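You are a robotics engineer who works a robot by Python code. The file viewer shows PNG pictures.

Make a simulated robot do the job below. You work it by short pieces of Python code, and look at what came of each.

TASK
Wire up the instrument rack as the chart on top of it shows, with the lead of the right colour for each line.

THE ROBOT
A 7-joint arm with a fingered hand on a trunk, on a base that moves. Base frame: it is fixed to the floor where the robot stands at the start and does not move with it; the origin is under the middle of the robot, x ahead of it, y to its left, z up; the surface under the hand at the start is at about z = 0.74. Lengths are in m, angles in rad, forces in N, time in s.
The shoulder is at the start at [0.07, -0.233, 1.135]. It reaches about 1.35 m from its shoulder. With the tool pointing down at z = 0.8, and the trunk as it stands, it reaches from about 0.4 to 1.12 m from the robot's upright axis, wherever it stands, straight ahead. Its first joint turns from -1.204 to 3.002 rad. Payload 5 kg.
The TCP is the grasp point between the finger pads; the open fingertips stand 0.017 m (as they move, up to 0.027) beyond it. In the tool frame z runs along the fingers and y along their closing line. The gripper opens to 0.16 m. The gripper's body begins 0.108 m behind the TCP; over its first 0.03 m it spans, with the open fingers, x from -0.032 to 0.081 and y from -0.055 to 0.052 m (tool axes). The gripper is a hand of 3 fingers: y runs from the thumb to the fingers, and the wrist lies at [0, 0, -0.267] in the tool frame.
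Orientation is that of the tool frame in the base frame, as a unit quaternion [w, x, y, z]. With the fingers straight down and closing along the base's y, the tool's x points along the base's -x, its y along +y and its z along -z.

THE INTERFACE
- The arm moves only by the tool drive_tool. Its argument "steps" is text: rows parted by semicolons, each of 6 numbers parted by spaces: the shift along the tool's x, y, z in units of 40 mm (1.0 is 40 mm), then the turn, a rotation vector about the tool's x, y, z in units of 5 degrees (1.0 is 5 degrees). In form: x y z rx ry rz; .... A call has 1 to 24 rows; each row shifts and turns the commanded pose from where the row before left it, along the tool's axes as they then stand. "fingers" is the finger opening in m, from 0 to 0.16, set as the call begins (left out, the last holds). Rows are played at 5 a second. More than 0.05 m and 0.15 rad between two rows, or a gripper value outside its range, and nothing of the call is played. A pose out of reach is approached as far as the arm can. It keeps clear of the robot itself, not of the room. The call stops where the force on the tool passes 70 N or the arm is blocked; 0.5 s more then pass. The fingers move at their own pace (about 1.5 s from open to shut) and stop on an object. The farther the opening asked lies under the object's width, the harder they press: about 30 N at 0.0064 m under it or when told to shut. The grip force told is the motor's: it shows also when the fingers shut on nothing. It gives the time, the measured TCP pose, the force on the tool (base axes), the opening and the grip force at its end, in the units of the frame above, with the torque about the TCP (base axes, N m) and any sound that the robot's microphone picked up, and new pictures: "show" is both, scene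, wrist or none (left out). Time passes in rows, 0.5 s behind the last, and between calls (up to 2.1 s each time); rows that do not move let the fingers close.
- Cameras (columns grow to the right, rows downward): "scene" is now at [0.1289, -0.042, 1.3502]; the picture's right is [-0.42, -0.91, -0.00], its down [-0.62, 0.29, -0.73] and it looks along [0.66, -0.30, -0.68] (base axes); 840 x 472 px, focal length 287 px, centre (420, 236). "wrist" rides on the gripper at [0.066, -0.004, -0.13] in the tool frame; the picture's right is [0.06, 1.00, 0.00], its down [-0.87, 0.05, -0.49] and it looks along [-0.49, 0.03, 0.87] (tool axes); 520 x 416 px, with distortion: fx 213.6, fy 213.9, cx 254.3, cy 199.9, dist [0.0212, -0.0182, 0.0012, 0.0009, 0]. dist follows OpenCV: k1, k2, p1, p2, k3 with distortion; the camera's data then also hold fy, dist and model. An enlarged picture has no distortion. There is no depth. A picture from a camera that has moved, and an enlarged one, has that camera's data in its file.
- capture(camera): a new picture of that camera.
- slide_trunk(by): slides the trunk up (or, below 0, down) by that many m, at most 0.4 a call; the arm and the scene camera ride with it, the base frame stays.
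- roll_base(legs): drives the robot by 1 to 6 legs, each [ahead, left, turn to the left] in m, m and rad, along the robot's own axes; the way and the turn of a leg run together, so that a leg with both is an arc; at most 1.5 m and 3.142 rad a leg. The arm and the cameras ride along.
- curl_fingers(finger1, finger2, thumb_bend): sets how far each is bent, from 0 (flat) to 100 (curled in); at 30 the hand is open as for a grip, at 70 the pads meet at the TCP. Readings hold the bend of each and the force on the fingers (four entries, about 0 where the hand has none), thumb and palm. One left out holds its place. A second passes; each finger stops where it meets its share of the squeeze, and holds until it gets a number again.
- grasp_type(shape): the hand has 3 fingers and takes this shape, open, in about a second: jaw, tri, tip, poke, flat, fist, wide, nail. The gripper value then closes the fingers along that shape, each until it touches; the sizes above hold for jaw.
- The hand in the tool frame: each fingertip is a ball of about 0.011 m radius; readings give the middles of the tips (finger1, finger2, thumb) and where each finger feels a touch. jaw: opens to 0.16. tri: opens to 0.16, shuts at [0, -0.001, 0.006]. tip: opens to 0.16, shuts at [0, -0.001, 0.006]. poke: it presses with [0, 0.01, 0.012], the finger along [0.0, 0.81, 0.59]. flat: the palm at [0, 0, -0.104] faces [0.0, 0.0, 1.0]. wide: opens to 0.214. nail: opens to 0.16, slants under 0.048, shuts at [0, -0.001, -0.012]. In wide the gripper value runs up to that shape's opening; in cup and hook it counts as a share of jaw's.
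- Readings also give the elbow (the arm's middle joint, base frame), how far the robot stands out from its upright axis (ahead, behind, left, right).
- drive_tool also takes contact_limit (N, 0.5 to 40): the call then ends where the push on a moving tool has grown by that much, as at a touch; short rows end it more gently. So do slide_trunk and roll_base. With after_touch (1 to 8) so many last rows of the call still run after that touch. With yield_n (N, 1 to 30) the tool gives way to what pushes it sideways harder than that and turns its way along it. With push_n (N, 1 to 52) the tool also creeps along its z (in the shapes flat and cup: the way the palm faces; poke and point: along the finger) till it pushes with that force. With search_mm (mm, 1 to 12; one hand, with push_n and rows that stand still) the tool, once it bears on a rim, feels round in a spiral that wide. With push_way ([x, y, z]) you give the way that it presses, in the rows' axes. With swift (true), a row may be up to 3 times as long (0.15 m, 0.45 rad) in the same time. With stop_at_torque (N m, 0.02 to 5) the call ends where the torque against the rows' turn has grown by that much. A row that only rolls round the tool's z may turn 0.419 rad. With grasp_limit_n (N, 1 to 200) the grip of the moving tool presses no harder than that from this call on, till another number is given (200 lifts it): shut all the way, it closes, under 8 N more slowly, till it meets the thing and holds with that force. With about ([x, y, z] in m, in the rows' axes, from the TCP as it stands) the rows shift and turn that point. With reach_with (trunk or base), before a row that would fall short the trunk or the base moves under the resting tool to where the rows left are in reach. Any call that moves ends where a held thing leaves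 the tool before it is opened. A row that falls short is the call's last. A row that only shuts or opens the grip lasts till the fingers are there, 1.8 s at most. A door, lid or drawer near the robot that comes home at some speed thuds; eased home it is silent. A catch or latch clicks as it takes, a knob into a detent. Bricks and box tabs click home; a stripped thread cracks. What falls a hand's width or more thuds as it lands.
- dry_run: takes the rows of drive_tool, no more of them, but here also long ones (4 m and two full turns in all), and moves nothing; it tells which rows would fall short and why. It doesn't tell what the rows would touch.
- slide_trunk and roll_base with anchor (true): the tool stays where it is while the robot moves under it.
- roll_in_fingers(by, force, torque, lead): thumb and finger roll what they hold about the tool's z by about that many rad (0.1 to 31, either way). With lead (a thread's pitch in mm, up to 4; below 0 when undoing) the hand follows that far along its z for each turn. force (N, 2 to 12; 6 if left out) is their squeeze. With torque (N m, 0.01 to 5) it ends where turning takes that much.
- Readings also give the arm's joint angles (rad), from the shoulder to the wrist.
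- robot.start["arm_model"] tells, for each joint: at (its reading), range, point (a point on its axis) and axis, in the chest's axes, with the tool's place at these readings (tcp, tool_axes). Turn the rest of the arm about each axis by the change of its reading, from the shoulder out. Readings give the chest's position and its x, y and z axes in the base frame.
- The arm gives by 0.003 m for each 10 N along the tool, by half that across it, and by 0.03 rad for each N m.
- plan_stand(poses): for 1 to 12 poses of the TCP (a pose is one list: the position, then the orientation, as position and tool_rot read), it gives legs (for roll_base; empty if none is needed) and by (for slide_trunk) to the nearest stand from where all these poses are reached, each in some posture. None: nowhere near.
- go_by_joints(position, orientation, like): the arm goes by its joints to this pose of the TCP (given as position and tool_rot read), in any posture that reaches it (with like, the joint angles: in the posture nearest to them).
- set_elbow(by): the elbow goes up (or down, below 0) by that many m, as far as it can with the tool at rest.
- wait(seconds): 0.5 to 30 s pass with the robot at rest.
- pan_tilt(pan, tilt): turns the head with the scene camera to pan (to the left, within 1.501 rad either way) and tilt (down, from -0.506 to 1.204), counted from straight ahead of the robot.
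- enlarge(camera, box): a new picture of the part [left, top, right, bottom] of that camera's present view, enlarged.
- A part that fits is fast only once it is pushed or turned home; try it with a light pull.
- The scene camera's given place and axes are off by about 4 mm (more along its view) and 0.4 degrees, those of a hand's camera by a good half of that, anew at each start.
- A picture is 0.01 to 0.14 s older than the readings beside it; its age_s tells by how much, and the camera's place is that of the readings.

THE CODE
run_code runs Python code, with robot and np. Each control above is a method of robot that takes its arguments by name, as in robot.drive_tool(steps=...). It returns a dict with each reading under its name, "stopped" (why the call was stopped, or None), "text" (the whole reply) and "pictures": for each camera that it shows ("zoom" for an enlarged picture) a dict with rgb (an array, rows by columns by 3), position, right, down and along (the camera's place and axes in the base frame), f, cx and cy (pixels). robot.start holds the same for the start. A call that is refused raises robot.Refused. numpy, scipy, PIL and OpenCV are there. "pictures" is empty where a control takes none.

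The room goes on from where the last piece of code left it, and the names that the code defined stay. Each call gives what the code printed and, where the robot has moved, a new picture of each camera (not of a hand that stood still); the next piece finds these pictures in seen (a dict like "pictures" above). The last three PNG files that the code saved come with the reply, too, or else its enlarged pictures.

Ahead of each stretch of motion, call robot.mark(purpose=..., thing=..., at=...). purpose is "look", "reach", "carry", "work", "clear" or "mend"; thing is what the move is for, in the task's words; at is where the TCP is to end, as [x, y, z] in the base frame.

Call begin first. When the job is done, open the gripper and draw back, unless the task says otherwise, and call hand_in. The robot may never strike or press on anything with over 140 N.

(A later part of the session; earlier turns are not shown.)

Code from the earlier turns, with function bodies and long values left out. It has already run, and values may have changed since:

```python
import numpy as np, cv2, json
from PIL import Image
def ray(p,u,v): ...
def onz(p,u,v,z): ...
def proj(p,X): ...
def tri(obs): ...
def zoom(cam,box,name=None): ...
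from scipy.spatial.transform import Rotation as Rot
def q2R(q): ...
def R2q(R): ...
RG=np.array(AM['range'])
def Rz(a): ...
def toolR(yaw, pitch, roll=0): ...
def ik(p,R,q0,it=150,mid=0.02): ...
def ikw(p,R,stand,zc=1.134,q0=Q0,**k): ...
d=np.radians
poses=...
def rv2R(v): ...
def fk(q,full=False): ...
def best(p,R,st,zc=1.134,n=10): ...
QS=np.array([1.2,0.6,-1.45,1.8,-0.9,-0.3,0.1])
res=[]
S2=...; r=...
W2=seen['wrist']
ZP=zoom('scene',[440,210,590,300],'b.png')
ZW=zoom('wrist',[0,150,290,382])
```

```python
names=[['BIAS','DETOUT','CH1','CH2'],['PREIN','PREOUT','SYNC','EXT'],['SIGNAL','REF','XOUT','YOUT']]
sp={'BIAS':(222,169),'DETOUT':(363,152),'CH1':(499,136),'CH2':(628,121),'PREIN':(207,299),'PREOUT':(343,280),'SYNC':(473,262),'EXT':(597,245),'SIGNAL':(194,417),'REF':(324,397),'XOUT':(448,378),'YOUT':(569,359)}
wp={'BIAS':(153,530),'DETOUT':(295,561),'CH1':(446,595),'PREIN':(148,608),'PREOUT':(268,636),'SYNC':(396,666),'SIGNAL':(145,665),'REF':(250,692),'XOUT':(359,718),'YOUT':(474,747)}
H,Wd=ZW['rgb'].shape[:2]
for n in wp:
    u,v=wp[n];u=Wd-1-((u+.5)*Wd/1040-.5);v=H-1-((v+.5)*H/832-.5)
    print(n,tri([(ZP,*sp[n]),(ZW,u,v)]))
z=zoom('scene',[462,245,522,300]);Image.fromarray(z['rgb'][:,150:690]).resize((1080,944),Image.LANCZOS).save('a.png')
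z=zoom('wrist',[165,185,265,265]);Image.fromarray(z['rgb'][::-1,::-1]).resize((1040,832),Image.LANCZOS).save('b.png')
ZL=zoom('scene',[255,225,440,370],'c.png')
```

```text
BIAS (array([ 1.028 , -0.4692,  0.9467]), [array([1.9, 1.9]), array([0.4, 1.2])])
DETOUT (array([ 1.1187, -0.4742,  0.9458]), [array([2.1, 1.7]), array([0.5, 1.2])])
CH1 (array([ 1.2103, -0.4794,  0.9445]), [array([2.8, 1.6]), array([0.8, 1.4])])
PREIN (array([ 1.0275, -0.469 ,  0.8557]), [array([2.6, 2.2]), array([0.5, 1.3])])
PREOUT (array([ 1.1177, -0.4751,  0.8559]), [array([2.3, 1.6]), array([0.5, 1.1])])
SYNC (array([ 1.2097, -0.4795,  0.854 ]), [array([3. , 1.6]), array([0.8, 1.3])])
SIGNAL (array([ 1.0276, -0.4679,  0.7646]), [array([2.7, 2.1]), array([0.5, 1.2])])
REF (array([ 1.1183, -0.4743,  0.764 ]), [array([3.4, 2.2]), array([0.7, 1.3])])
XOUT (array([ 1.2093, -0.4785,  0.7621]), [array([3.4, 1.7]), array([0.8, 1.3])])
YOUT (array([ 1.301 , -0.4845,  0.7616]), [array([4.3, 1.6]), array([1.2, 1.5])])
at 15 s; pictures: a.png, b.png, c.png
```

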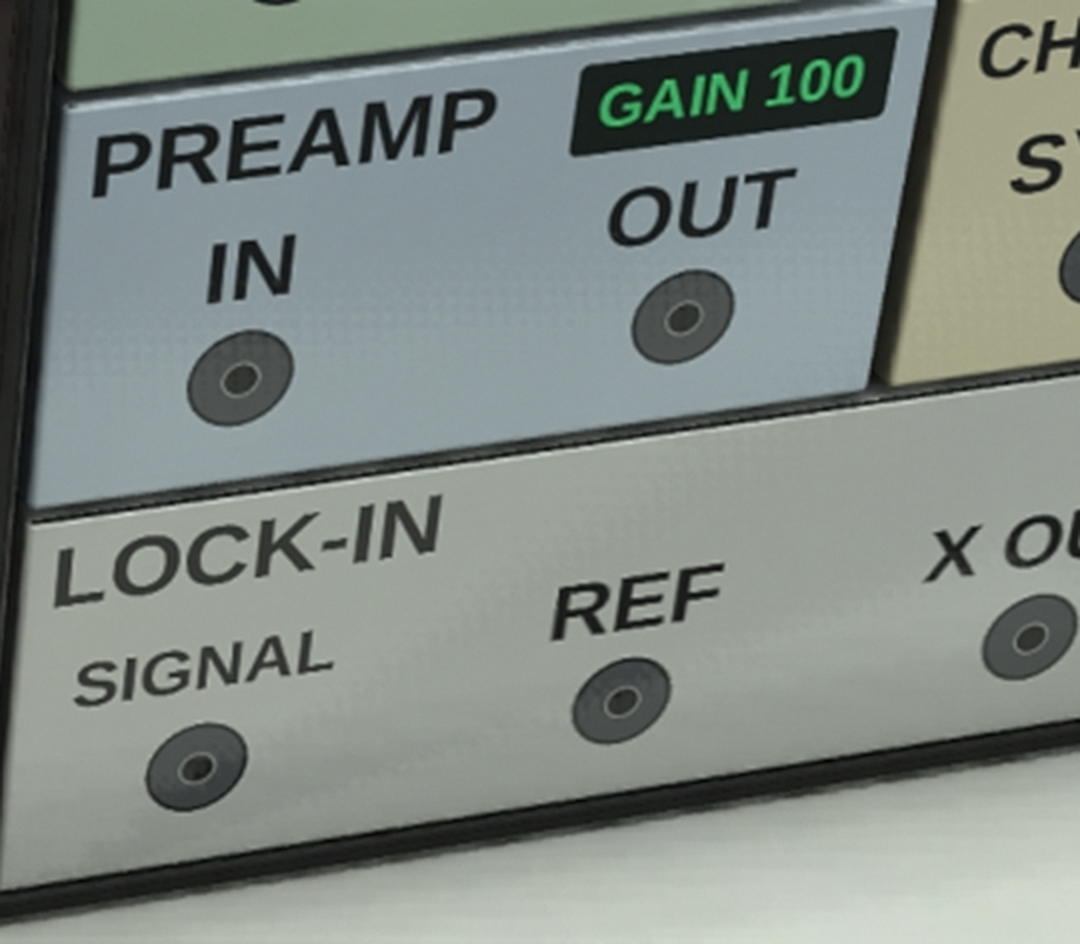

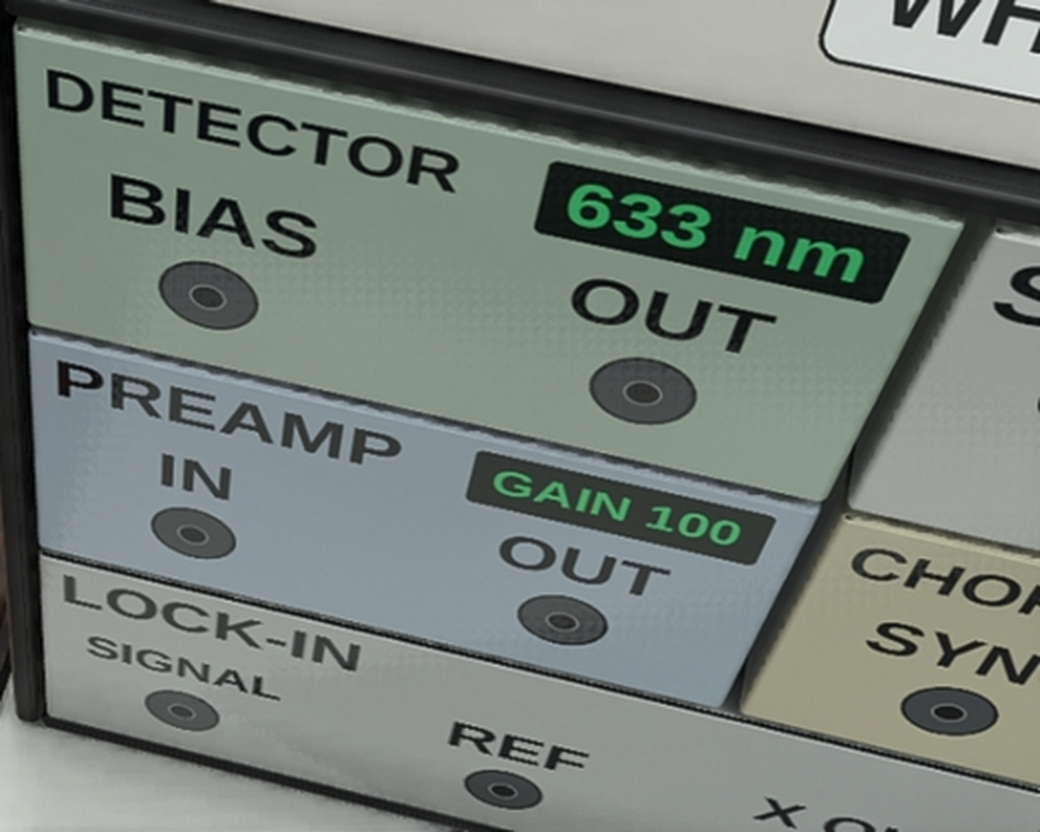

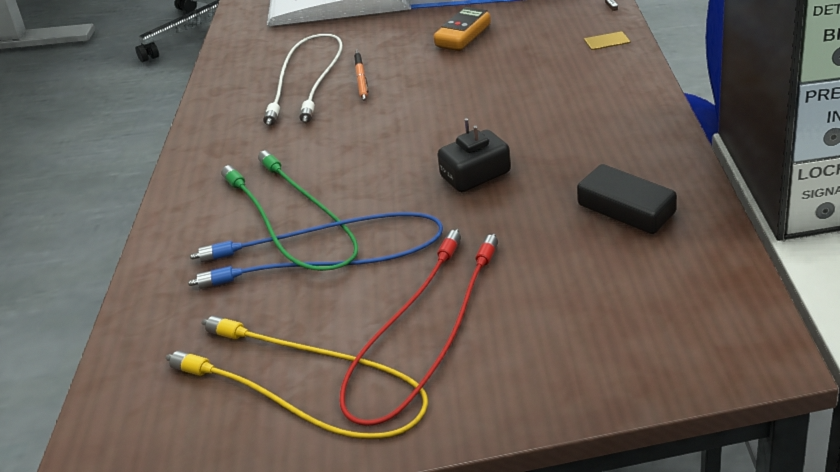

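```python
robot.mark(purpose='reach',thing='red lead: hand shape for its plug',at=r['position'])
r=robot.grasp_type(shape='tip')
print(r['text'])
z=zoom('scene',[470,70,650,230],'a.png')
```

```text
time: 16.0
position: [1.0567, -0.6989, 1.1804]
tool_rot: [0.0, 0.757, -0.653, 0.001]
contact_force: [-0.8, 1.1, -0.4]
wrist_torque: [0.0, -0.03, -0.02]
width: 0.1601
finger_force: 0.1
shape: tip
bend: [30.0, 30.0, 30.0]
finger forces: [0.0, 0.0, 0.0, 0.0, 0.0, 0.0]
fingertips: [[0.0147, 0.0895, 0.0055], [-0.0148, 0.0904, 0.0054], [0.0, -0.0919, 0.0049]]
joint angles: [0.058, 2.361, 0.195, 2.002, -1.396, 0.808, 0.562]
elbow: [1.2129, -1.1145, 1.5403]
trunk travel left (down, up): [-0.525, 0.415]
robot x, y, heading: [0.6085, -1.2893, 1.721]
stands out: [0.579, 0.28, 0.28, 0.731]
chest position: [0.613, -1.287, 1.134]
chest axes: [[-0.148, 0.989, -0.002], [-0.989, -0.148, 0.0051], [0.0048, 0.0028, 1.0]]
head pan, tilt: [-0.45, 0.482]
at 16 s; pictures: scene, wrist, a.png
```

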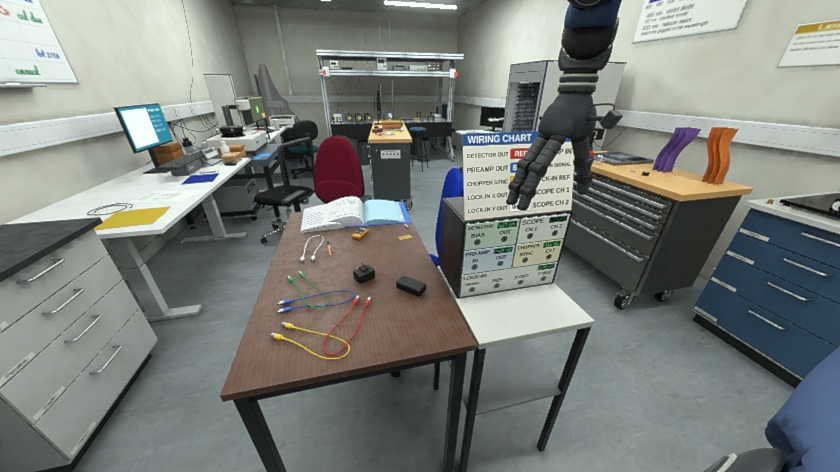

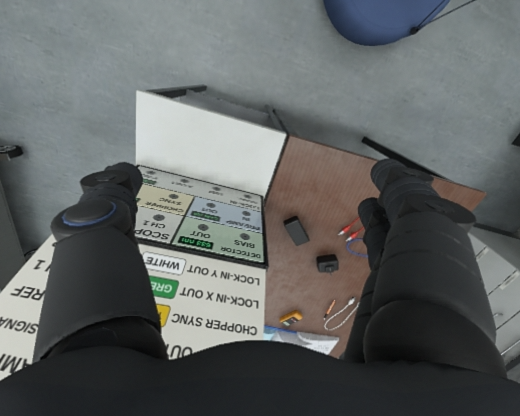

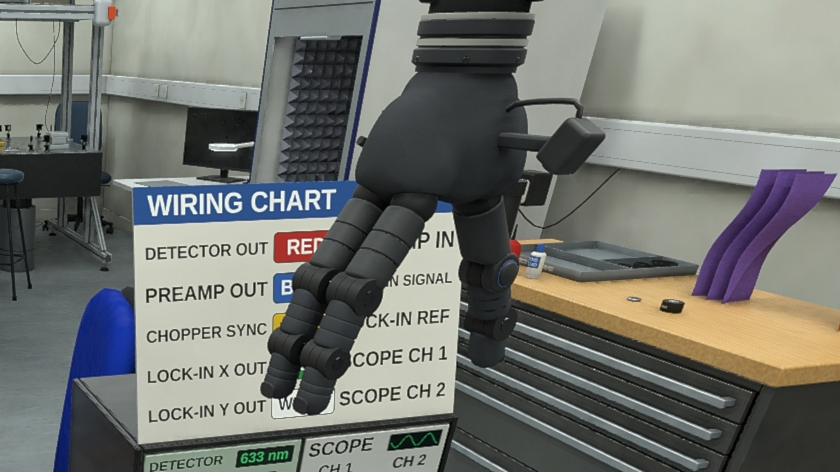

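```python
ZA=zoom('scene',[265,300,405,370],'a.png')
ZB=zoom('scene',[265,235,405,314],'b.png')
print(tri([(S2,222,398),(W2,487,191)]),tri([(S2,476,346),(W2,288,135)]),tri([(S2,594,321),(W2,137,91)]))
print('shelf FL',tri([(S2,479,343),(W2,286,134)]))
print('desk corners',onz(S2,222,398,.74),onz(S2,476,346,.74))
# rack bottom edge
print('rack bottom', onz(ZP,122,464,0.73),onz(ZP,620,384,0.73),onz(ZP,122,464,0.72),onz(ZP,620,384,0.72))
cur=r
def pose(r): return np.array(r['position']),q2R(r['tool_rot'])
from scipy.spatial.transform import Slerp, RotationSpline
from scipy.interpolate import CubicSpline, PchipInterpolator
def rows_from(ps,Rs):
    rows=[]
    for i in range(1,len(ps)):
        dp=Rs[i-1].T@(ps[i]-ps[i-1]);dr=Rot.from_matrix(Rs[i-1].T@Rs[i]).as_rotvec()
        rows.append(np.r_[dp/0.04,dr/np.radians(5)])
    return rows
def fmt(rows): return '; '.join(' '.join('%.4f'%v for v in r) for r in rows)
def path(way,v=0.044,w=0.135,ease=True):
    # way: list of (p,R); smooth path through them, sampled within the row limits
    P=np.array([a[0] for a in way],float);Rr=Rot.from_matrix([a[1] for a in way])
    seg=[max(np.linalg.norm(P[i+1]-P[i])/v,(Rr[i].inv()*Rr[i+1]).magnitude()/w,1e-3) for i in range(len(P)-1)]
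    T=np.r_[0,np.cumsum(seg)]
    fp=PchipInterpolator(T,P) if len(P)>2 else (lambda t:P[0]+np.outer(t/T[-1],P[1]-P[0]))
    fr=Slerp(T,Rr)
    tt=np.linspace(0,T[-1],600);pp=fp(tt);rr=fr(tt)
    c=np.maximum(np.linalg.norm(np.diff(pp,axis=0),axis=1)/v,(rr[:-1].inv()*rr[1:]).magnitude()/w);c=np.r_[0,np.cumsum(c+1e-9)]
    n=int(np.ceil(c[-1]+(1.0 if ease and c[-1]>2 else 0)))
    wts=np.ones(n)
    if ease and c[-1]>2: wts[0]=0.55;wts[-1]=0.45
    s=np.r_[0,np.cumsum(wts)];s=s/s[-1]*c[-1]
    t=np.clip(np.interp(s,c,tt),0,T[-1])
    return fp(t),fr(t).as_matrix()
def brief(r):
    p,R=pose(r)
    print('t',r['time'],'stop',r['stopped'],'p',p,'F',r['contact_force'],'T',r['wrist_torque'],'w',r['width'],'ff',r['finger_force'])
    print('  q',r['joint angles'],'tips',r['fingertips'],'bend',r['bend'],'fforce',r['finger forces'])
    known=('time','position','tool_rot','contact_force','wrist_torque','width','finger_force','shape','bend','finger forces','fingertips','joint angles','elbow','trunk travel','robot x','stands out','chest','head pan')
    ex=[l for l in r['text'].split('\n') if not l.startswith(known)]
    if ex:print('  ',ex)
def go(way,v=0.044,w=0.135,dry=False,start=None,extra=0,quiet=False,**kw):
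    global cur
    ps,Rs=path([start or pose(cur)]+list(way),v,w)
    rows=rows_from(ps,Rs)+[np.zeros(6)]*extra
    if dry:
        if len(rows)>24:
            idx=np.unique(np.round(np.linspace(0,len(ps)-1,25)).astype(int));rows=rows_from(ps[idx],Rs[idx])
        print(len(ps)-1,'rows:',robot.dry_run(steps=fmt(rows))['text']);return
    k=int(np.ceil(len(rows)/24));m=int(np.ceil(len(rows)/k))
    for i in range(0,len(rows),m):
        cur=robot.drive_tool(steps=fmt(rows[i:i+m]),**kw)
        if cur['stopped']:break
    if not quiet:
        brief(cur)
        print('  err',(np.array(cur['position'])-ps[-1]).round(4),np.degrees(Rot.from_matrix(pose(cur)[1]@Rs[-1].T).as_rotvec()).round(2))
    return cur
```

```text
(array([ 0.3211, -0.6236,  0.737 ]), [array([0.8, 1.1]), array([0.6, 0.9])]) (array([ 0.9526, -0.6539,  0.7242]), [array([0.9, 0.6]), array([0.4, 1. ])]) (array([ 1.3413, -0.6787,  0.7286]), [array([1. , 0.1]), array([0.9, 1. ])])
shelf FL (array([ 0.9601, -0.6567,  0.7358]), [array([1.2, 0.8]), array([0.6, 1.3])])
desk corners [ 0.3202 -0.6226  0.74  ] [ 0.9435 -0.6634  0.74  ]
rack bottom [ 0.9831 -0.4563  0.73  ] [ 1.3483 -0.4829  0.73  ] [ 0.9886 -0.4455  0.72  ] [ 1.3594 -0.4725  0.72  ]
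at 16 s; pictures: a.png, b.png
```

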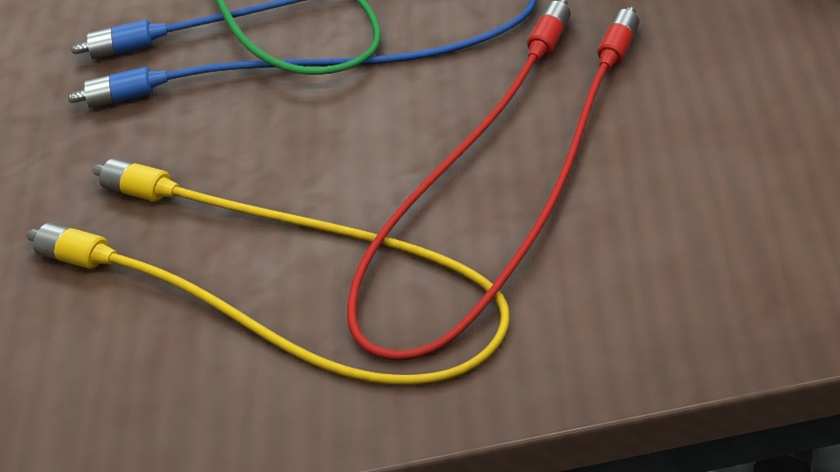

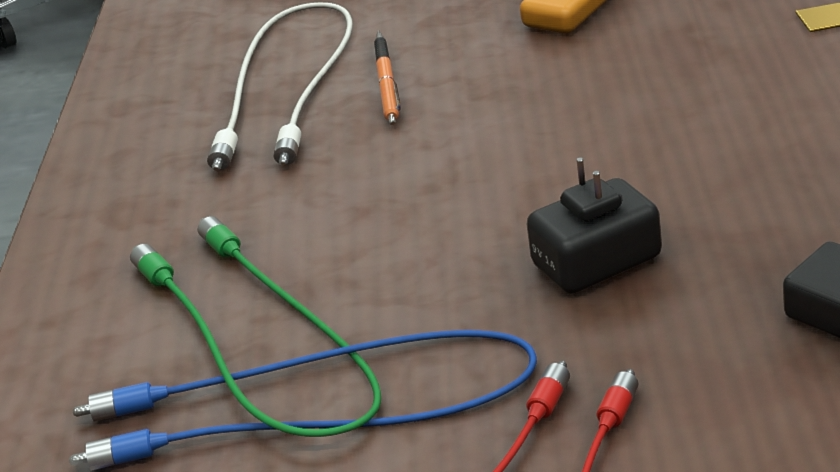

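```python
zp=0.747
def plug(p,tip,tail,z=zp):
    a=onz(p,*tip,z);b=onz(p,*tail,z);v=a-b
    return a,b,np.degrees(np.arctan2(v[1],v[0])).round(1),np.linalg.norm(v).round(4)
for n,p,a,b in [('y1',ZA,(27,236),(112,257)),('y2',ZA,(93,169),(176,190)),('b1',ZA,(69,98),(166,76)),('b2',ZA,(72,50),(166,29)),
   ('r1',ZB,(563,361),(533,424)),('r2',ZB,(632,370),(604,430)),('g1',ZB,(134,247),(170,283)),('g2',ZB,(201,220),(238,254)),('w1',ZB,(216,168),(231,127)),('w2',ZB,(283,164),(294,123))]:
    print(n,plug(p,a,b))
pts=np.array([onz(ZA,u,v,0.742) for u,v in [(112,257),(160,272),(220,305),(280,343),(340,370),(410,380),(470,368),(500,338),(503,305),(470,275),(420,252),(340,230),(250,209),(176,190)]])
print('cord length',np.linalg.norm(np.diff(pts,axis=0),axis=1).sum())
go([(np.array([0.85,-0.66,1.12]),toolR(d(105),0)),(np.array([0.58,-0.45,0.98]),toolR(d(115),0))],dry=True)
```

```text
y1 (array([ 0.3994, -0.4581,  0.747 ]), array([ 0.4392, -0.4839,  0.747 ]), np.float64(147.0), np.float64(0.0474))
y2 (array([ 0.4244, -0.4209,  0.747 ]), array([ 0.4647, -0.4481,  0.747 ]), np.float64(145.9), np.float64(0.0486))
b1 (array([ 0.4067, -0.3627,  0.747 ]), array([ 0.4537, -0.3601,  0.747 ]), np.float64(-176.8), np.float64(0.0471))
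b2 (array([ 0.4036, -0.323 ,  0.747 ]), array([ 0.4508, -0.32  ,  0.747 ]), np.float64(-176.4), np.float64(0.0473))
r1 (array([ 0.662 , -0.3597,  0.747 ]), array([ 0.6405, -0.4075,  0.747 ]), np.float64(65.8), np.float64(0.0524))
r2 (array([ 0.6979, -0.3791,  0.747 ]), array([ 0.6762, -0.4236,  0.747 ]), np.float64(64.0), np.float64(0.0495))
g1 (array([ 0.4207, -0.1693,  0.747 ]), array([ 0.4449, -0.2154,  0.747 ]), np.float64(117.7), np.float64(0.052))
g2 (array([ 0.4586, -0.1509,  0.747 ]), array([ 0.4827, -0.1966,  0.747 ]), np.float64(117.7), np.float64(0.0516))
w1 (array([ 0.4645, -0.0898,  0.747 ]), array([ 0.4717, -0.0379,  0.747 ]), np.float64(-97.8), np.float64(0.0524))
w2 (array([ 0.507 , -0.0982,  0.747 ]), array([ 0.5133, -0.0456,  0.747 ]), np.float64(-96.7), np.float64(0.053))
cord length 0.4289541393881784
15 rows: would fall short: row 12, 13, 14, 15 (row 12: joint 2, 5 at its end (1 is at the shoulder); short by 0.022 m and 0.017 rad; another posture of the arm reaches the last pose; with reach_with the robot looks for a place from which the rows are in reach)
fingertips at the last pose, as now bent (base frame): [[0.504, -0.504, 0.977], [0.491, -0.477, 0.977], [0.662, -0.413, 0.977]]
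at 16 s; pictures: scene, wrist
```

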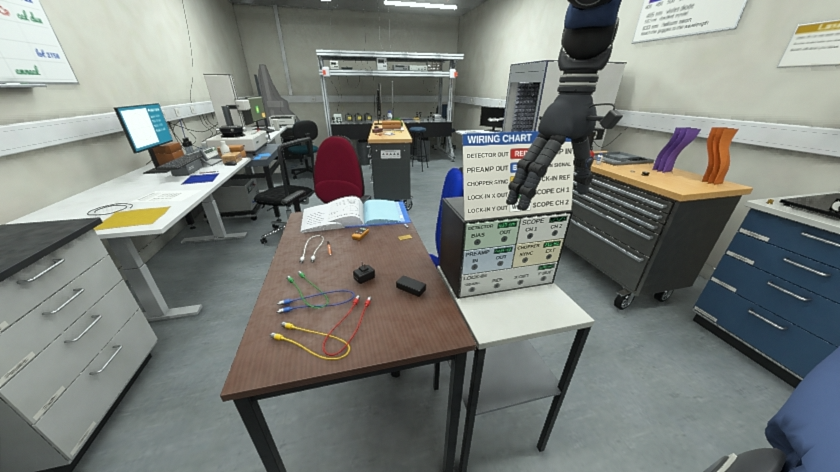

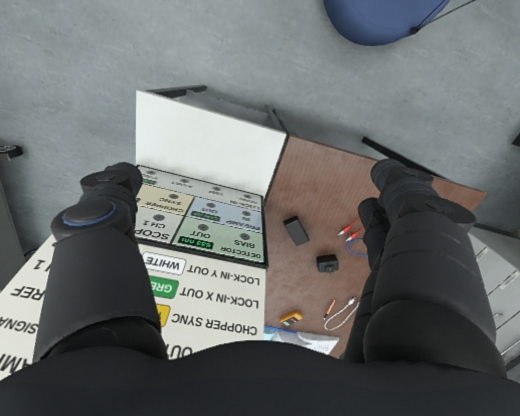

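```python
cur=robot.drive_tool(steps='0 0 0 0 0 0',fingers=0.03)
brief(cur)
z=zoom('scene',[490,100,650,220],'a.png')
```

```text
t 19.6 stop None p [ 1.0558 -0.7004  1.1824] F [0.3, 0.2, 0.6] T [0.0, 0.01, 0.01] w 0.0304 ff 0.1
  q [0.061, 2.363, 0.195, 2.002, -1.398, 0.81, 0.564] tips [[0.0143, 0.0253, 0.0056], [-0.0148, 0.025, 0.0064], [0.0006, -0.0267, 0.0046]] bend [63.0, 63.0, 62.0] fforce [0.0, 0.0, 0.0, 0.0, 0.1, 0.0]
   ['mean force: [-0.03, 0.04, 0.06]', "joints allow a turn about the tool's z of: [2.443, -3.491]"]
at 20 s; pictures: scene, wrist, a.png
```

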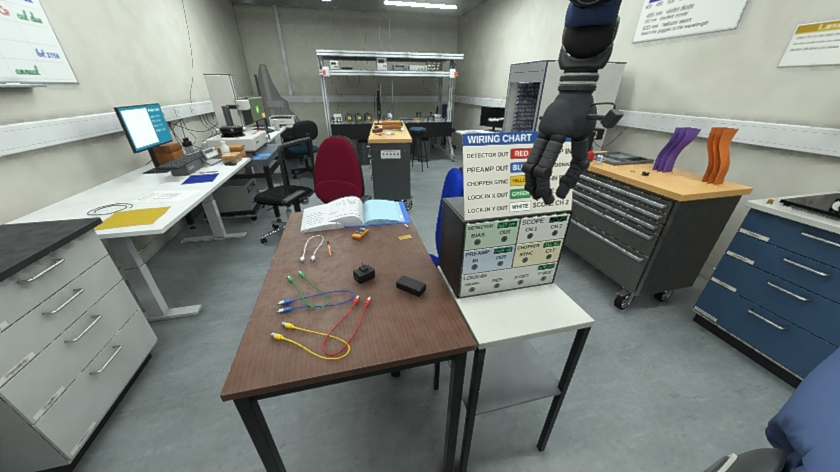

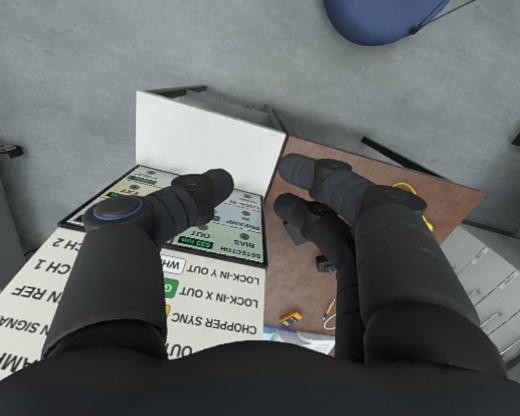

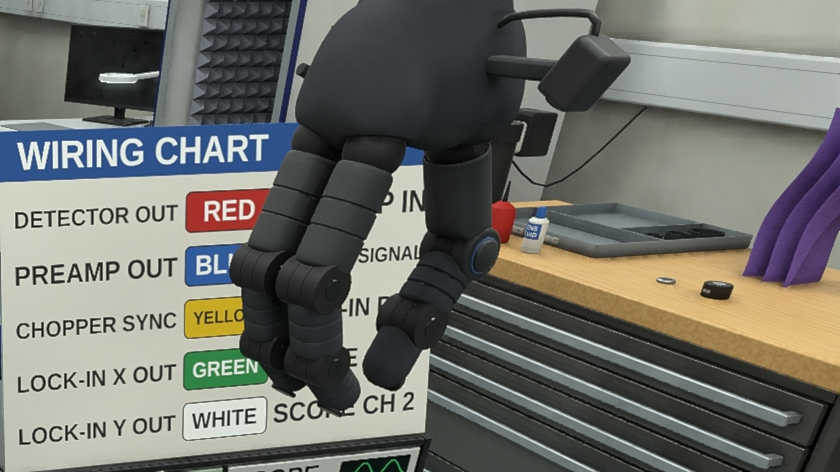

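```python
cur=robot.curl_fingers(finger2=88)
brief(cur)
z=zoom('scene',[490,100,650,220],'a.png')
```

```text
t 20.9 stop None p [ 1.0558 -0.7002  1.1822] F [0.5, -0.2, -0.1] T [-0.02, 0.02, 0.01] w 0.0392 ff 0.0
  q [0.059, 2.363, 0.195, 2.002, -1.398, 0.812, 0.562] tips [[0.0143, 0.0253, 0.0056], [-0.015, -0.0152, -0.0168], [0.0006, -0.0267, 0.0046]] bend [63.0, 84.0, 62.0] fforce [0.0, 0.0, 0.1, 0.0, 0.0, 0.0]
   ['mean force: [-0.14, -0.16, 0.05]']
at 21 s; pictures: scene, wrist, a.png
```

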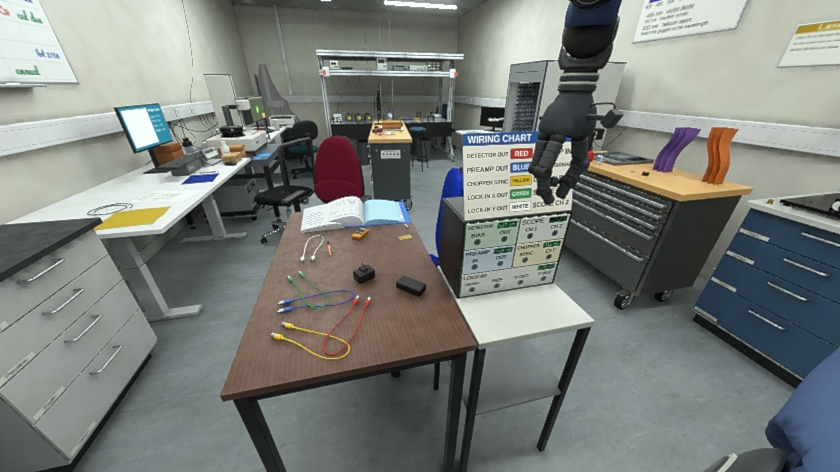

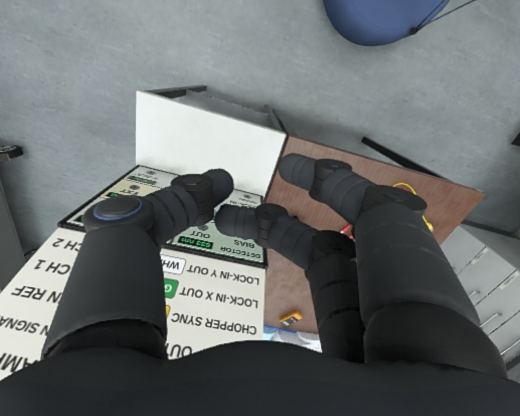

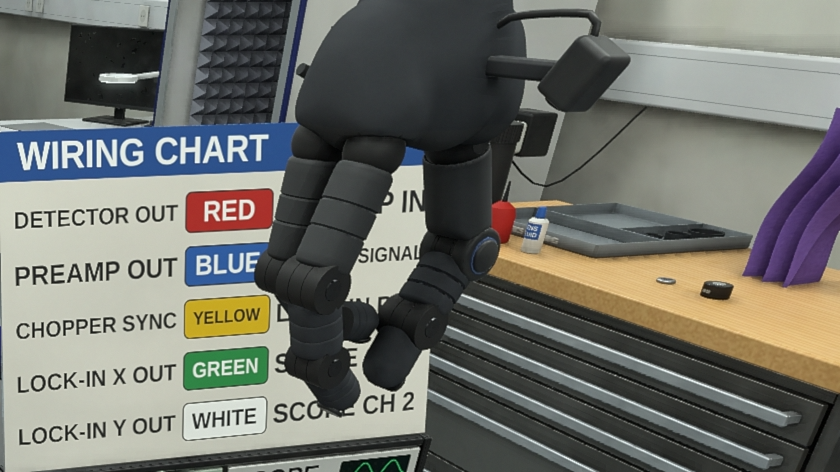

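```python
PSI=d(21.8); PIN=np.array([0.0074,-0.0035,0.0054]); AL=d(47)
def gR(yaw,al=AL,roll=0): return toolR(yaw,al,roll)@Rz(PSI)
def gpose(p,yaw,al=AL,roll=0):
    R=gR(yaw,al,roll);return np.array(p,float)-R@PIN,R
ST=(0.613,-1.287,1.721)
keys={'green':([0.437,-0.2,0.748],118),'greenHi':([0.55,-0.35,1.2],118),'yellow':([0.427,-0.476,0.748],147),'blue':([0.44,-0.36,0.748],183),'red':([0.683,-0.41,0.748],64),
 'hi':([0.85,-0.6,1.22],100),'p2':([0.8,-0.57,0.748],170),'p2b':([0.65,-0.55,0.748],170),
 'SIGNAL':([1.027,-0.495,0.765],86.5),'YOUT':([1.3,-0.51,0.765],86.5),'DETOUT':([1.118,-0.5,0.945],86.5),'CH2':([1.3,-0.51,0.945],86.5)}
for zc in (1.134,1.25,1.35,1.45):
    print(zc)
    for n,(p,y) in keys.items():
        q,e1,e2=ikw(*gpose(p,d(y)),ST,zc,QS,it=100)
        el=fk(q,True)[2][3]
        print('  %-8s'%n,q.round(2),round(e1,3),round(e2,3),'margin',np.minimum(q-RG[:,0],RG[:,1]-q).min().round(2),'elbow',(Rz(ST[2])@el+[ST[0],ST[1],zc]).round(2))
```

```text
1.134
  green    [ 1.16  0.37 -1.11  1.29 -0.8  -0.68  0.37] 0.0 0.0 margin 0.66 elbow [ 0.92 -0.67  0.94]
  greenHi  [ 2.04  0.63 -1.57  1.71 -1.2  -0.15  1.16] 0.0 0.0 margin 0.26 elbow [ 1.06 -0.72  1.35]
  yellow   [ 1.13  0.63 -1.25  1.9  -0.85 -0.49  0.4 ] 0.0 0.0 margin 0.62 elbow [ 1.06 -0.71  0.95]
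  blue     [ 1.36  0.52 -1.44  1.3  -0.9   0.35 -0.27] 0.0 0.0 margin 0.56 elbow [ 1.   -0.66  1.03]
  red      [ 1.8   0.38 -2.15  1.85 -1.46 -0.65  2.54] 0.0 0.0 margin 0.01 elbow [ 0.93 -0.64  1.24]
  hi       [ 2.47  1.14 -1.66  2.33 -1.47  0.02  1.55] 0.017 0.049 margin 0.0 elbow [ 1.29 -0.94  1.35]
  p2       [ 0.92  1.29 -1.08  2.   -0.83  0.26 -0.18] 0.0 0.0 margin 0.51 elbow [ 1.33 -0.95  1.04]
  p2b      [ 1.05  1.06 -1.18  2.01 -0.85  0.07 -0.03] 0.0 0.0 margin 0.5 elbow [ 1.25 -0.85  1.  ]
  SIGNAL   [ 0.76  1.45 -0.96  2.18 -0.79 -0.76  0.96] 0.0 0.0 margin 0.33 elbow [ 1.36 -1.02  1.08]
  YOUT     [ 0.59  1.78 -1.06  1.9  -0.31 -0.25  0.67] 0.0 0.0 margin 0.62 elbow [ 1.38 -1.14  1.22]
  DETOUT   [ 0.97  1.61 -0.81  2.16 -1.07 -0.44  1.03] 0.0 0.0 margin 0.36 elbow [ 1.38 -1.08  1.16]
  CH2      [ 0.85  1.85 -0.91  1.94 -0.7  -0.15  0.75] 0.0 0.0 margin 0.58 elbow [ 1.38 -1.18  1.24]
1.25
  green    [ 1.    0.33 -1.06  1.2  -0.6  -0.67  0.14] 0.0 0.0 margin 0.73 elbow [ 0.91 -0.7   0.98]
  greenHi  [ 1.86  0.67 -1.53  1.8  -1.15 -0.31  1.15] 0.0 0.0 margin 0.31 elbow [ 1.08 -0.7   1.39]
  yellow   [ 0.88  0.59 -1.14  1.8  -0.73 -0.54  0.12] 0.0 0.0 margin 0.72 elbow [ 1.05 -0.76  0.96]
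  blue     [ 1.22  0.48 -1.41  1.19 -0.88  0.32 -0.41] 0.0 0.0 margin 0.59 elbow [ 0.98 -0.67  1.08]
  red      [ 0.57  0.49 -0.78  1.83 -0.4  -1.7   0.49] 0.0 0.0 margin 0.31 elbow [ 1.02 -0.85  0.84]
  hi       [ 2.2   1.21 -1.58  2.46 -1.47 -0.18  1.61] 0.007 0.02 margin 0.0 elbow [ 1.31 -0.92  1.39]
  p2       [ 0.74  1.22 -1.07  1.9  -0.75  0.21 -0.33] 0.0 0.0 margin 0.61 elbow [ 1.31 -0.95  1.1 ]
  p2b      [ 0.85  1.   -1.14  1.9  -0.78  0.02 -0.21] 0.0 0.0 margin 0.61 elbow [ 1.24 -0.86  1.05]
  SIGNAL   [ 0.5   1.38 -0.94  2.08 -0.44 -0.81  0.69] 0.0 0.0 margin 0.43 elbow [ 1.36 -1.02  1.15]
  YOUT     [ 0.39  1.67 -1.05  1.8  -0.11 -0.29  0.6 ] 0.0 0.0 margin 0.71 elbow [ 1.38 -1.09  1.29]
  DETOUT   [ 0.76  1.63 -0.91  2.14 -0.74 -0.55  0.91] 0.0 0.0 margin 0.37 elbow [ 1.38 -1.09  1.27]
  CH2      [ 0.72  1.82 -1.05  1.92 -0.45 -0.22  0.7 ] 0.0 0.0 margin 0.59 elbow [ 1.38 -1.16  1.35]
1.35
  green    [ 0.91  0.28 -1.06  1.07 -0.44 -0.6  -0.03] 0.0 0.0 margin 0.68 elbow [ 0.88 -0.73  1.03]
  greenHi  [ 1.68  0.69 -1.48  1.84 -1.1  -0.45  1.09] 0.0 0.0 margin 0.36 elbow [ 1.09 -0.69  1.41]
  yellow   [ 0.72  0.54 -1.08  1.68 -0.61 -0.53 -0.11] 0.0 0.0 margin 0.83 elbow [ 1.04 -0.81  0.99]
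  blue     [ 1.11  0.41 -1.39  1.03 -0.85  0.33 -0.55] 0.0 0.0 margin 0.61 elbow [ 0.94 -0.68  1.13]
  red      [ 0.64  0.54 -1.01  1.7  -0.44 -1.56  0.74] 0.0 0.0 margin 0.45 elbow [ 1.04 -0.84  0.97]
  hi       [ 1.92  1.26 -1.52  2.51 -1.43 -0.4   1.6 ] 0.006 0.012 margin 0.0 elbow [ 1.31 -0.91  1.43]
  p2       [ 0.63  1.14 -1.07  1.77 -0.69  0.2  -0.46] 0.0 0.0 margin 0.74 elbow [ 1.29 -0.94  1.15]
  p2b      [ 0.71  0.93 -1.11  1.78 -0.72  0.01 -0.37] 0.0 0.0 margin 0.74 elbow [ 1.22 -0.87  1.09]
  SIGNAL   [ 0.37  1.29 -0.96  1.96 -0.18 -0.8   0.47] 0.0 0.0 margin 0.55 elbow [ 1.34 -1.02  1.19]
  YOUT     [ 0.27  1.54 -1.03  1.69 -0.   -0.29  0.51] 0.0 0.0 margin 0.83 elbow [ 1.38 -1.07  1.31]
  DETOUT   [ 0.58  1.58 -0.95  2.09 -0.48 -0.61  0.77] 0.0 0.0 margin 0.42 elbow [ 1.38 -1.07  1.35]
  CH2      [ 0.52  1.76 -1.06  1.87 -0.24 -0.27  0.65] 0.0 0.0 margin 0.64 elbow [ 1.38 -1.12  1.43]
1.45
  green    [ 0.85  0.2  -1.06  0.87 -0.3  -0.48 -0.17] 0.0 0.0 margin 0.6 elbow [ 0.84 -0.75  1.1 ]
  greenHi  [ 1.47  0.7  -1.39  1.84 -1.04 -0.59  0.96] 0.0 0.0 margin 0.43 elbow [ 1.09 -0.69  1.41]
  yellow   [ 0.61  0.48 -1.06  1.52 -0.49 -0.46 -0.31] 0.0 0.0 margin 0.89 elbow [ 1.01 -0.85  1.04]
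  blue     [ 1.04  0.31 -1.42  0.8  -0.81  0.4  -0.69] 0.0 0.0 margin 0.65 elbow [ 0.89 -0.7   1.18]
  red      [ 0.72  0.55 -1.28  1.55 -0.22 -1.43  0.76] 0.0 0.0 margin 0.58 elbow [ 1.04 -0.81  1.08]
  hi       [ 1.61  1.28 -1.47  2.51 -1.32 -0.64  1.51] 0.009 0.017 margin 0.0 elbow [ 1.32 -0.92  1.47]
  p2       [ 0.54  1.04 -1.08  1.61 -0.64  0.22 -0.59] 0.0 0.0 margin 0.82 elbow [ 1.26 -0.94  1.2 ]
  p2b      [ 0.61  0.85 -1.11  1.62 -0.67  0.03 -0.52] 0.0 0.0 margin 0.8 elbow [ 1.19 -0.89  1.14]
  SIGNAL   [ 0.28  1.17 -0.98  1.81  0.01 -0.73  0.3 ] 0.0 0.0 margin 0.7 elbow [ 1.31 -1.02  1.22]
  YOUT     [ 0.21  1.39 -1.02  1.53  0.07 -0.26  0.43] 0.0 0.0 margin 0.98 elbow [ 1.36 -1.06  1.33]
  DETOUT   [ 0.42  1.49 -0.96  2.   -0.26 -0.64  0.61] 0.0 0.0 margin 0.52 elbow [ 1.37 -1.05  1.4 ]
  CH2      [ 0.36  1.65 -1.04  1.78 -0.09 -0.29  0.58] 0.0 0.0 margin 0.73 elbow [ 1.38 -1.09  1.47]
at 21 s; pictures: none, as the robot has not moved
```

```python
hov=gpose(np.array([0.437,-0.2,0.748])+np.array([0.03*-np.cos(d(118)),0.03*-np.sin(d(118)),0.07]),d(118))
robot.mark(purpose='reach',thing='green lead, first plug',at=[float(v) for v in hov[0]])
cur=robot.slide_trunk(by=0.2,anchor=True);brief(cur);print(cur['chest position'],cur['elbow'])
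way=[gpose([0.8,-0.64,1.05],d(105),d(20)),gpose([0.55,-0.38,0.9],d(116),d(42)),hov]
go(way,dry=True)
```

```text
t 24.4 stop None p [ 1.057  -0.7011  1.1804] F [0.3, 0.5, 0.3] T [-0.01, -0.01, -0.04] w 0.04 ff 0.1
  q [-0.068, 2.15, 0.124, 2.201, -1.237, 0.478, 0.77] tips [[0.0143, 0.0253, 0.0056], [-0.0143, -0.0188, -0.0257], [0.0006, -0.0267, 0.0046]] bend [63.0, 88.0, 39.0] fforce [0.0, 0.1, 0.0, 0.0, 0.1, 0.1]
[0.6146, -1.2866, 1.3331] [1.2836, -1.0582, 1.6402]
22 rows: would fall short: row 15, 16, 17, 18, 19, 20, 21, 22 (row 15: joint 1, 2 at its end (1 is at the shoulder); short by 0.038 m and 0.035 rad; another posture of the arm reaches the last pose; with reach_with the robot looks for a place from which the rows are in reach)
fingertips at the last pose, as now bent (base frame): [[0.422, -0.238, 0.823], [0.475, -0.227, 0.853], [0.471, -0.217, 0.82]]
at 24 s; pictures: scene, wrist
```

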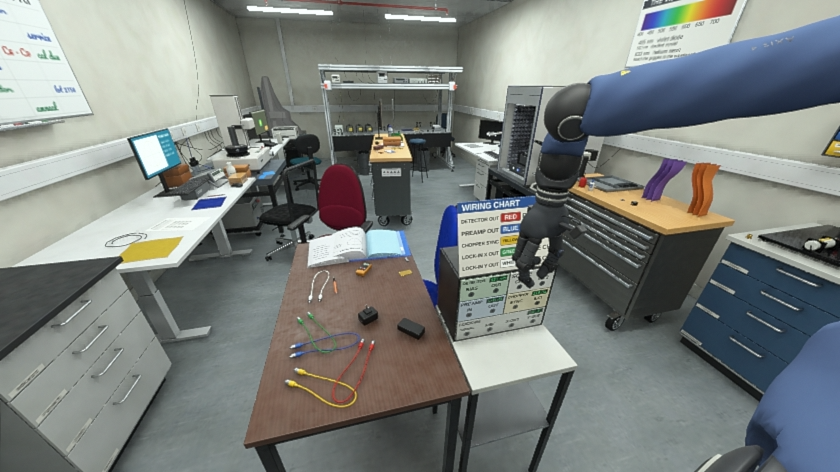

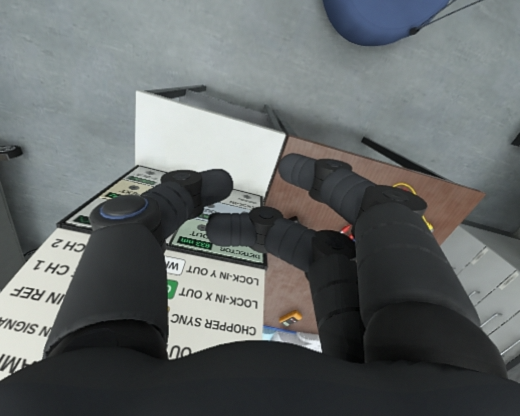

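```python
def chest(r): return np.array(r['chest position']),np.array(r['chest axes']).T
def fkw(q,r=None):
    c,B=chest(r or cur);p,R,ps,ax=fk(q,True);return c+B@p,B@R,ps@B.T+c
def ikc(p,R,q0=QS,r=None,**k):
    c,B=chest(r or cur);return ik(B.T@(p-c),B.T@R,q0,**k)
S3=seen['scene']
q0=np.array(cur['joint angles']);print(fkw(q0)[0],cur['position'])
q1,e1,e2=ikc(*hov);print(q1,e1,e2)
for s in np.linspace(0,1,11):
    p,R,ps=fkw(q0+(q1-q0)*s);print(round(s,1),p.round(3),'wrist',ps[5].round(2),'elbow',ps[3].round(2))
```

```text
[ 1.0519 -0.7036  1.1842] [1.057, -0.7011, 1.1804]
[ 0.9422  0.3625 -1.0181  1.2827 -0.598  -0.7223  0.1096] 2.191081302674039e-06 1.7160692233378656e-05
0.0 [ 1.052 -0.704  1.184] wrist [ 1.05 -0.7   1.45] elbow [ 1.28 -1.06  1.64]
0.1 [ 1.084 -0.645  1.151] wrist [ 1.12 -0.69  1.41] elbow [ 1.34 -1.08  1.55]
0.2 [ 1.106 -0.588  1.105] wrist [ 1.17 -0.67  1.35] elbow [ 1.37 -1.08  1.46]
0.3 [ 1.111 -0.529  1.048] wrist [ 1.19 -0.64  1.28] elbow [ 1.38 -1.07  1.36]
0.4 [ 1.091 -0.47   0.984] wrist [ 1.18 -0.6   1.2 ] elbow [ 1.37 -1.04  1.26]
0.5 [ 1.042 -0.41   0.92 ] wrist [ 1.14 -0.55  1.12] elbow [ 1.34 -1.    1.18]
0.6 [ 0.962 -0.352  0.864] wrist [ 1.06 -0.5   1.06] elbow [ 1.28 -0.94  1.11]
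0.7 [ 0.856 -0.3    0.823] wrist [ 0.96 -0.46  1.01] elbow [ 1.21 -0.88  1.06]
0.8 [ 0.73  -0.26   0.802] wrist [ 0.83 -0.42  0.99] elbow [ 1.13 -0.82  1.03]
0.9 [ 0.591 -0.234  0.804] wrist [ 0.69 -0.4   0.99] elbow [ 1.03 -0.77  1.02]
1.0 [ 0.45  -0.225  0.828] wrist [ 0.54 -0.4   1.01] elbow [ 0.93 -0.72  1.03]
at 24 s; pictures: none, as the robot has not moved
```

```python
mid=gpose([0.72,-0.55,0.98],d(112),d(38))
go([mid],dry=True)
go([mid])
print(cur['elbow'])
q0=np.array(cur['joint angles'])
for s in np.linspace(0,1,11):
    p,R,ps=fkw(q0+(q1-q0)*s);print(round(s,1),p.round(3),'wrist',ps[5].round(2),'elbow',ps[3].round(2))
```

```text
11 rows: every row is in reach
fingertips at the last pose, as now bent (base frame): [[0.691, -0.558, 0.984], [0.743, -0.548, 1.016], [0.742, -0.542, 0.982]]
t 27.0 stop None p [ 0.72   -0.5457  0.9929] F [0.0, -0.5, 0.1] T [0.01, 0.01, -0.02] w 0.04 ff 0.1
  q [-0.927, 2.423, 0.56, 2.316, -0.541, -0.576, 1.405] tips [[0.0143, 0.0253, 0.0056], [-0.0143, -0.0188, -0.0257], [0.0006, -0.0267, 0.0046]] bend [63.0, 88.0, 39.0] fforce [0.1, 0.0, 0.0, 0.1, 0.0, 0.0]
   ["joints allow a turn about the tool's z of: [1.571, -4.363]"]
  err [0.0016 0.0016 0.0036] [-0.02  0.13 -0.07]
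[1.1259, -0.773, 1.5699]
0.0 [ 0.714 -0.549  0.995] wrist [ 0.77 -0.7   1.21] elbow [ 1.12 -0.77  1.57]
0.1 [ 0.88  -0.454  1.057] wrist [ 0.9  -0.65  1.24] elbow [ 1.22 -0.86  1.57]
0.2 [ 1.043 -0.418  1.088] wrist [ 1.02 -0.63  1.25] elbow [ 1.3  -0.95  1.53]
0.3 [ 1.174 -0.417  1.069] wrist [ 1.12 -0.62  1.23] elbow [ 1.35 -1.02  1.45]
0.4 [ 1.248 -0.425  1.002] wrist [ 1.18 -0.63  1.17] elbow [ 1.38 -1.06  1.34]
0.5 [ 1.251 -0.419  0.907] wrist [ 1.19 -0.61  1.08] elbow [ 1.37 -1.06  1.23]
0.6 [ 1.179 -0.388  0.812] wrist [ 1.14 -0.57  1.  ] elbow [ 1.32 -1.03  1.12]
0.7 [ 1.043 -0.338  0.745] wrist [ 1.04 -0.52  0.94] elbow [ 1.25 -0.97  1.04]
0.8 [ 0.86  -0.282  0.725] wrist [ 0.89 -0.46  0.92] elbow [ 1.16 -0.88  1.  ]
0.9 [ 0.654 -0.239  0.755] wrist [ 0.72 -0.41  0.95] elbow [ 1.05 -0.79  0.99]
1.0 [ 0.448 -0.223  0.826] wrist [ 0.54 -0.4   1.01] elbow [ 0.93 -0.72  1.03]
at 27 s; pictures: scene, wrist
```

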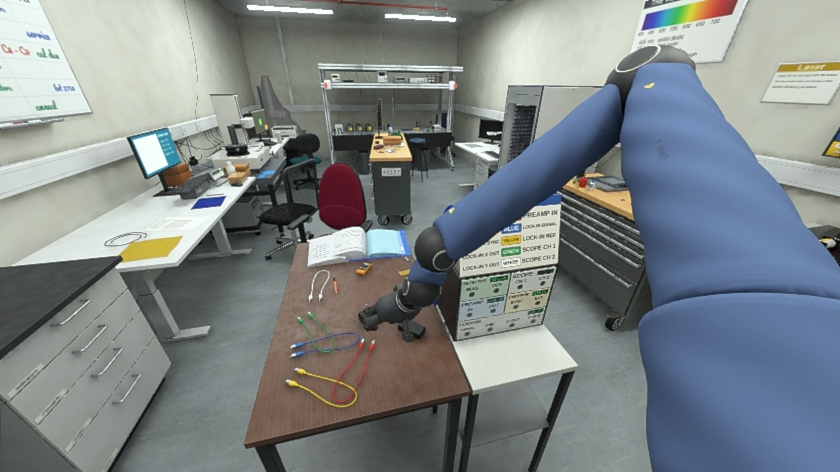

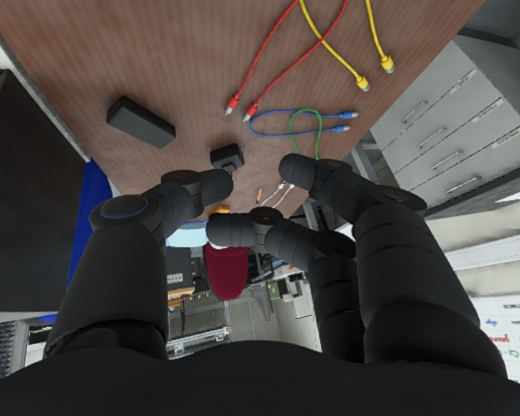

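```python
W3=seen['wrist'];S4=seen['scene']
c,B=chest(cur);q=np.array(cur['joint angles']);pT,RT=fk(q)
for k in range(26):
    pp,RR,ps,ax=fk(q,True);J=np.vstack([np.cross(ax,pp-ps).T,ax.T]);n=np.linalg.svd(J)[2][-1]
    if k==0:
        if n[2]>0:n=-n
    elif n@nprev<0:n=-n
    nprev=n
    if k%2==0:print(q.round(2),(c+B@ps[3]).round(2))
    q,_,_=ik(pT,RT,q+0.15*n,it=20,mid=0)
z=zoom('scene',[440,185,580,275],'a.png')
```

```text
[-0.93  2.42  0.56  2.32 -0.54 -0.58  1.4 ] [ 1.12 -0.77  1.57]
[-0.84  2.56  0.39  2.32 -0.37 -0.57  1.44] [ 1.06 -0.76  1.63]
[-0.84  2.57  0.38  2.32 -0.36 -0.56  1.44] [ 1.06 -0.76  1.63]
[-0.84  2.57  0.38  2.32 -0.36 -0.56  1.44] [ 1.06 -0.76  1.63]
[-0.84  2.57  0.38  2.32 -0.36 -0.56  1.44] [ 1.06 -0.76  1.63]
[-0.84  2.57  0.38  2.32 -0.36 -0.56  1.44] [ 1.06 -0.76  1.63]
[-0.84  2.57  0.38  2.32 -0.36 -0.56  1.44] [ 1.06 -0.76  1.63]
[-0.84  2.57  0.38  2.32 -0.36 -0.56  1.44] [ 1.06 -0.76  1.63]
[-0.84  2.57  0.38  2.32 -0.36 -0.56  1.44] [ 1.06 -0.76  1.63]
[-0.84  2.57  0.38  2.32 -0.36 -0.56  1.44] [ 1.06 -0.76  1.63]
[-0.84  2.57  0.38  2.32 -0.36 -0.56  1.44] [ 1.06 -0.76  1.63]
[-0.84  2.57  0.38  2.32 -0.36 -0.56  1.44] [ 1.06 -0.76  1.63]
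[-0.84  2.57  0.38  2.32 -0.36 -0.56  1.44] [ 1.06 -0.76  1.63]
at 27 s; pictures: a.png
```

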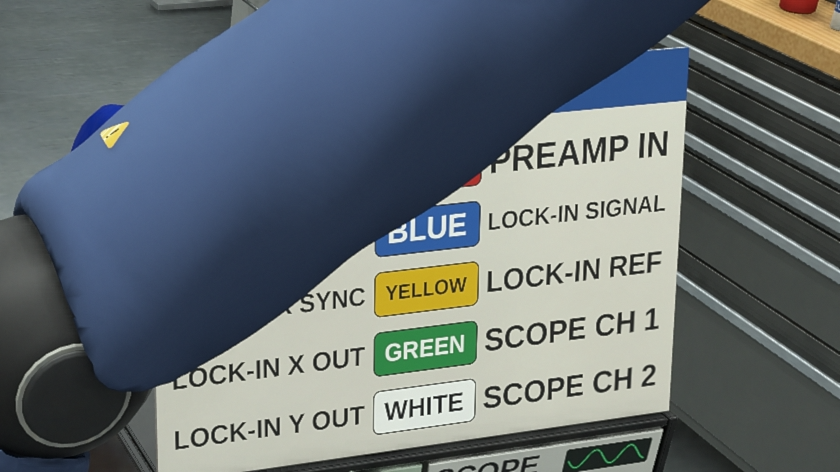

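```python
q=np.array(cur['joint angles'])
for k in range(40):
    pp,RR,ps,ax=fk(q,True);J=np.vstack([np.cross(ax,pp-ps).T,ax.T]);n=np.linalg.svd(J)[2][-1]
    if k==0:
        if n[2]<0:n=-n
    elif n@nprev<0:n=-n
    nprev=n
    if k%2==0:print(q.round(2),(c+B@ps[3]).round(2))
    q,_,_=ik(pT,RT,q+0.15*n,it=20,mid=0)
```

```text
[-0.93  2.42  0.56  2.32 -0.54 -0.58  1.4 ] [ 1.12 -0.77  1.57]
[-1.04  2.31  0.75  2.31 -0.7  -0.59  1.37] [ 1.17 -0.77  1.51]
[-1.15  2.25  0.91  2.31 -0.81 -0.6   1.35] [ 1.19 -0.77  1.47]
[-1.15  2.24  0.91  2.31 -0.81 -0.6   1.35] [ 1.19 -0.77  1.47]
[-1.15  2.24  0.91  2.31 -0.81 -0.6   1.35] [ 1.19 -0.77  1.47]
[-1.15  2.24  0.91  2.31 -0.81 -0.6   1.35] [ 1.19 -0.77  1.47]
[-1.15  2.24  0.91  2.31 -0.81 -0.6   1.35] [ 1.19 -0.77  1.47]
[-1.15  2.24  0.91  2.31 -0.81 -0.6   1.35] [ 1.19 -0.77  1.47]
[-1.15  2.24  0.91  2.31 -0.81 -0.6   1.35] [ 1.19 -0.77  1.47]
[-1.15  2.24  0.91  2.31 -0.81 -0.6   1.35] [ 1.19 -0.77  1.47]
[-1.15  2.24  0.91  2.31 -0.81 -0.6   1.35] [ 1.19 -0.77  1.47]
[-1.15  2.24  0.91  2.31 -0.81 -0.6   1.35] [ 1.19 -0.77  1.47]
[-1.15  2.24  0.91  2.31 -0.81 -0.6   1.35] [ 1.19 -0.77  1.47]
[-1.15  2.24  0.91  2.31 -0.81 -0.6   1.35] [ 1.19 -0.77  1.47]
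[-1.15  2.24  0.91  2.31 -0.81 -0.6   1.35] [ 1.19 -0.77  1.47]
[-1.15  2.24  0.91  2.31 -0.81 -0.6   1.35] [ 1.19 -0.77  1.47]
[-1.15  2.24  0.91  2.31 -0.81 -0.6   1.35] [ 1.19 -0.77  1.47]
[-1.15  2.24  0.91  2.31 -0.81 -0.6   1.35] [ 1.19 -0.77  1.47]
[-1.15  2.24  0.91  2.31 -0.81 -0.6   1.35] [ 1.19 -0.77  1.47]
[-1.15  2.24  0.91  2.31 -0.81 -0.6   1.35] [ 1.19 -0.77  1.47]
at 27 s; pictures: none, as the robot has not moved
```

```python
pre=gpose([0.50,-0.32,0.93],d(118),d(45))
qp,e1,e2=ikc(*pre);print(qp,e1,e2)
try:
    cur=robot.go_by_joints(position=[float(v) for v in pre[0]],orientation=[float(v) for v in R2q(pre[1])],like=[float(v) for v in qp])
    brief(cur);print(cur['elbow'])
except robot.Refused as e: print('refused',e)
```

```text
[ 1.1426  0.568  -1.2077  1.6588 -0.9115 -0.7402  0.646 ] 6.319615651801869e-06 5.003924597170727e-05
t 37.3 stop None p [ 0.4985 -0.3179  0.9396] F [0.2, -0.1, -0.8] T [-0.01, 0.02, 0.01] w 0.04 ff 0.0
  q [1.124, 0.557, -1.176, 1.662, -0.932, -0.763, 0.642] tips [[0.0143, 0.0253, 0.0056], [-0.0143, -0.0188, -0.0257], [0.0006, -0.0267, 0.0046]] bend [63.0, 88.0, 39.0] fforce [0.0, 0.0, 0.1, 0.0, 0.0, 0.0]
[1.0252, -0.7006, 1.1346]
at 37 s; pictures: scene, wrist
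```

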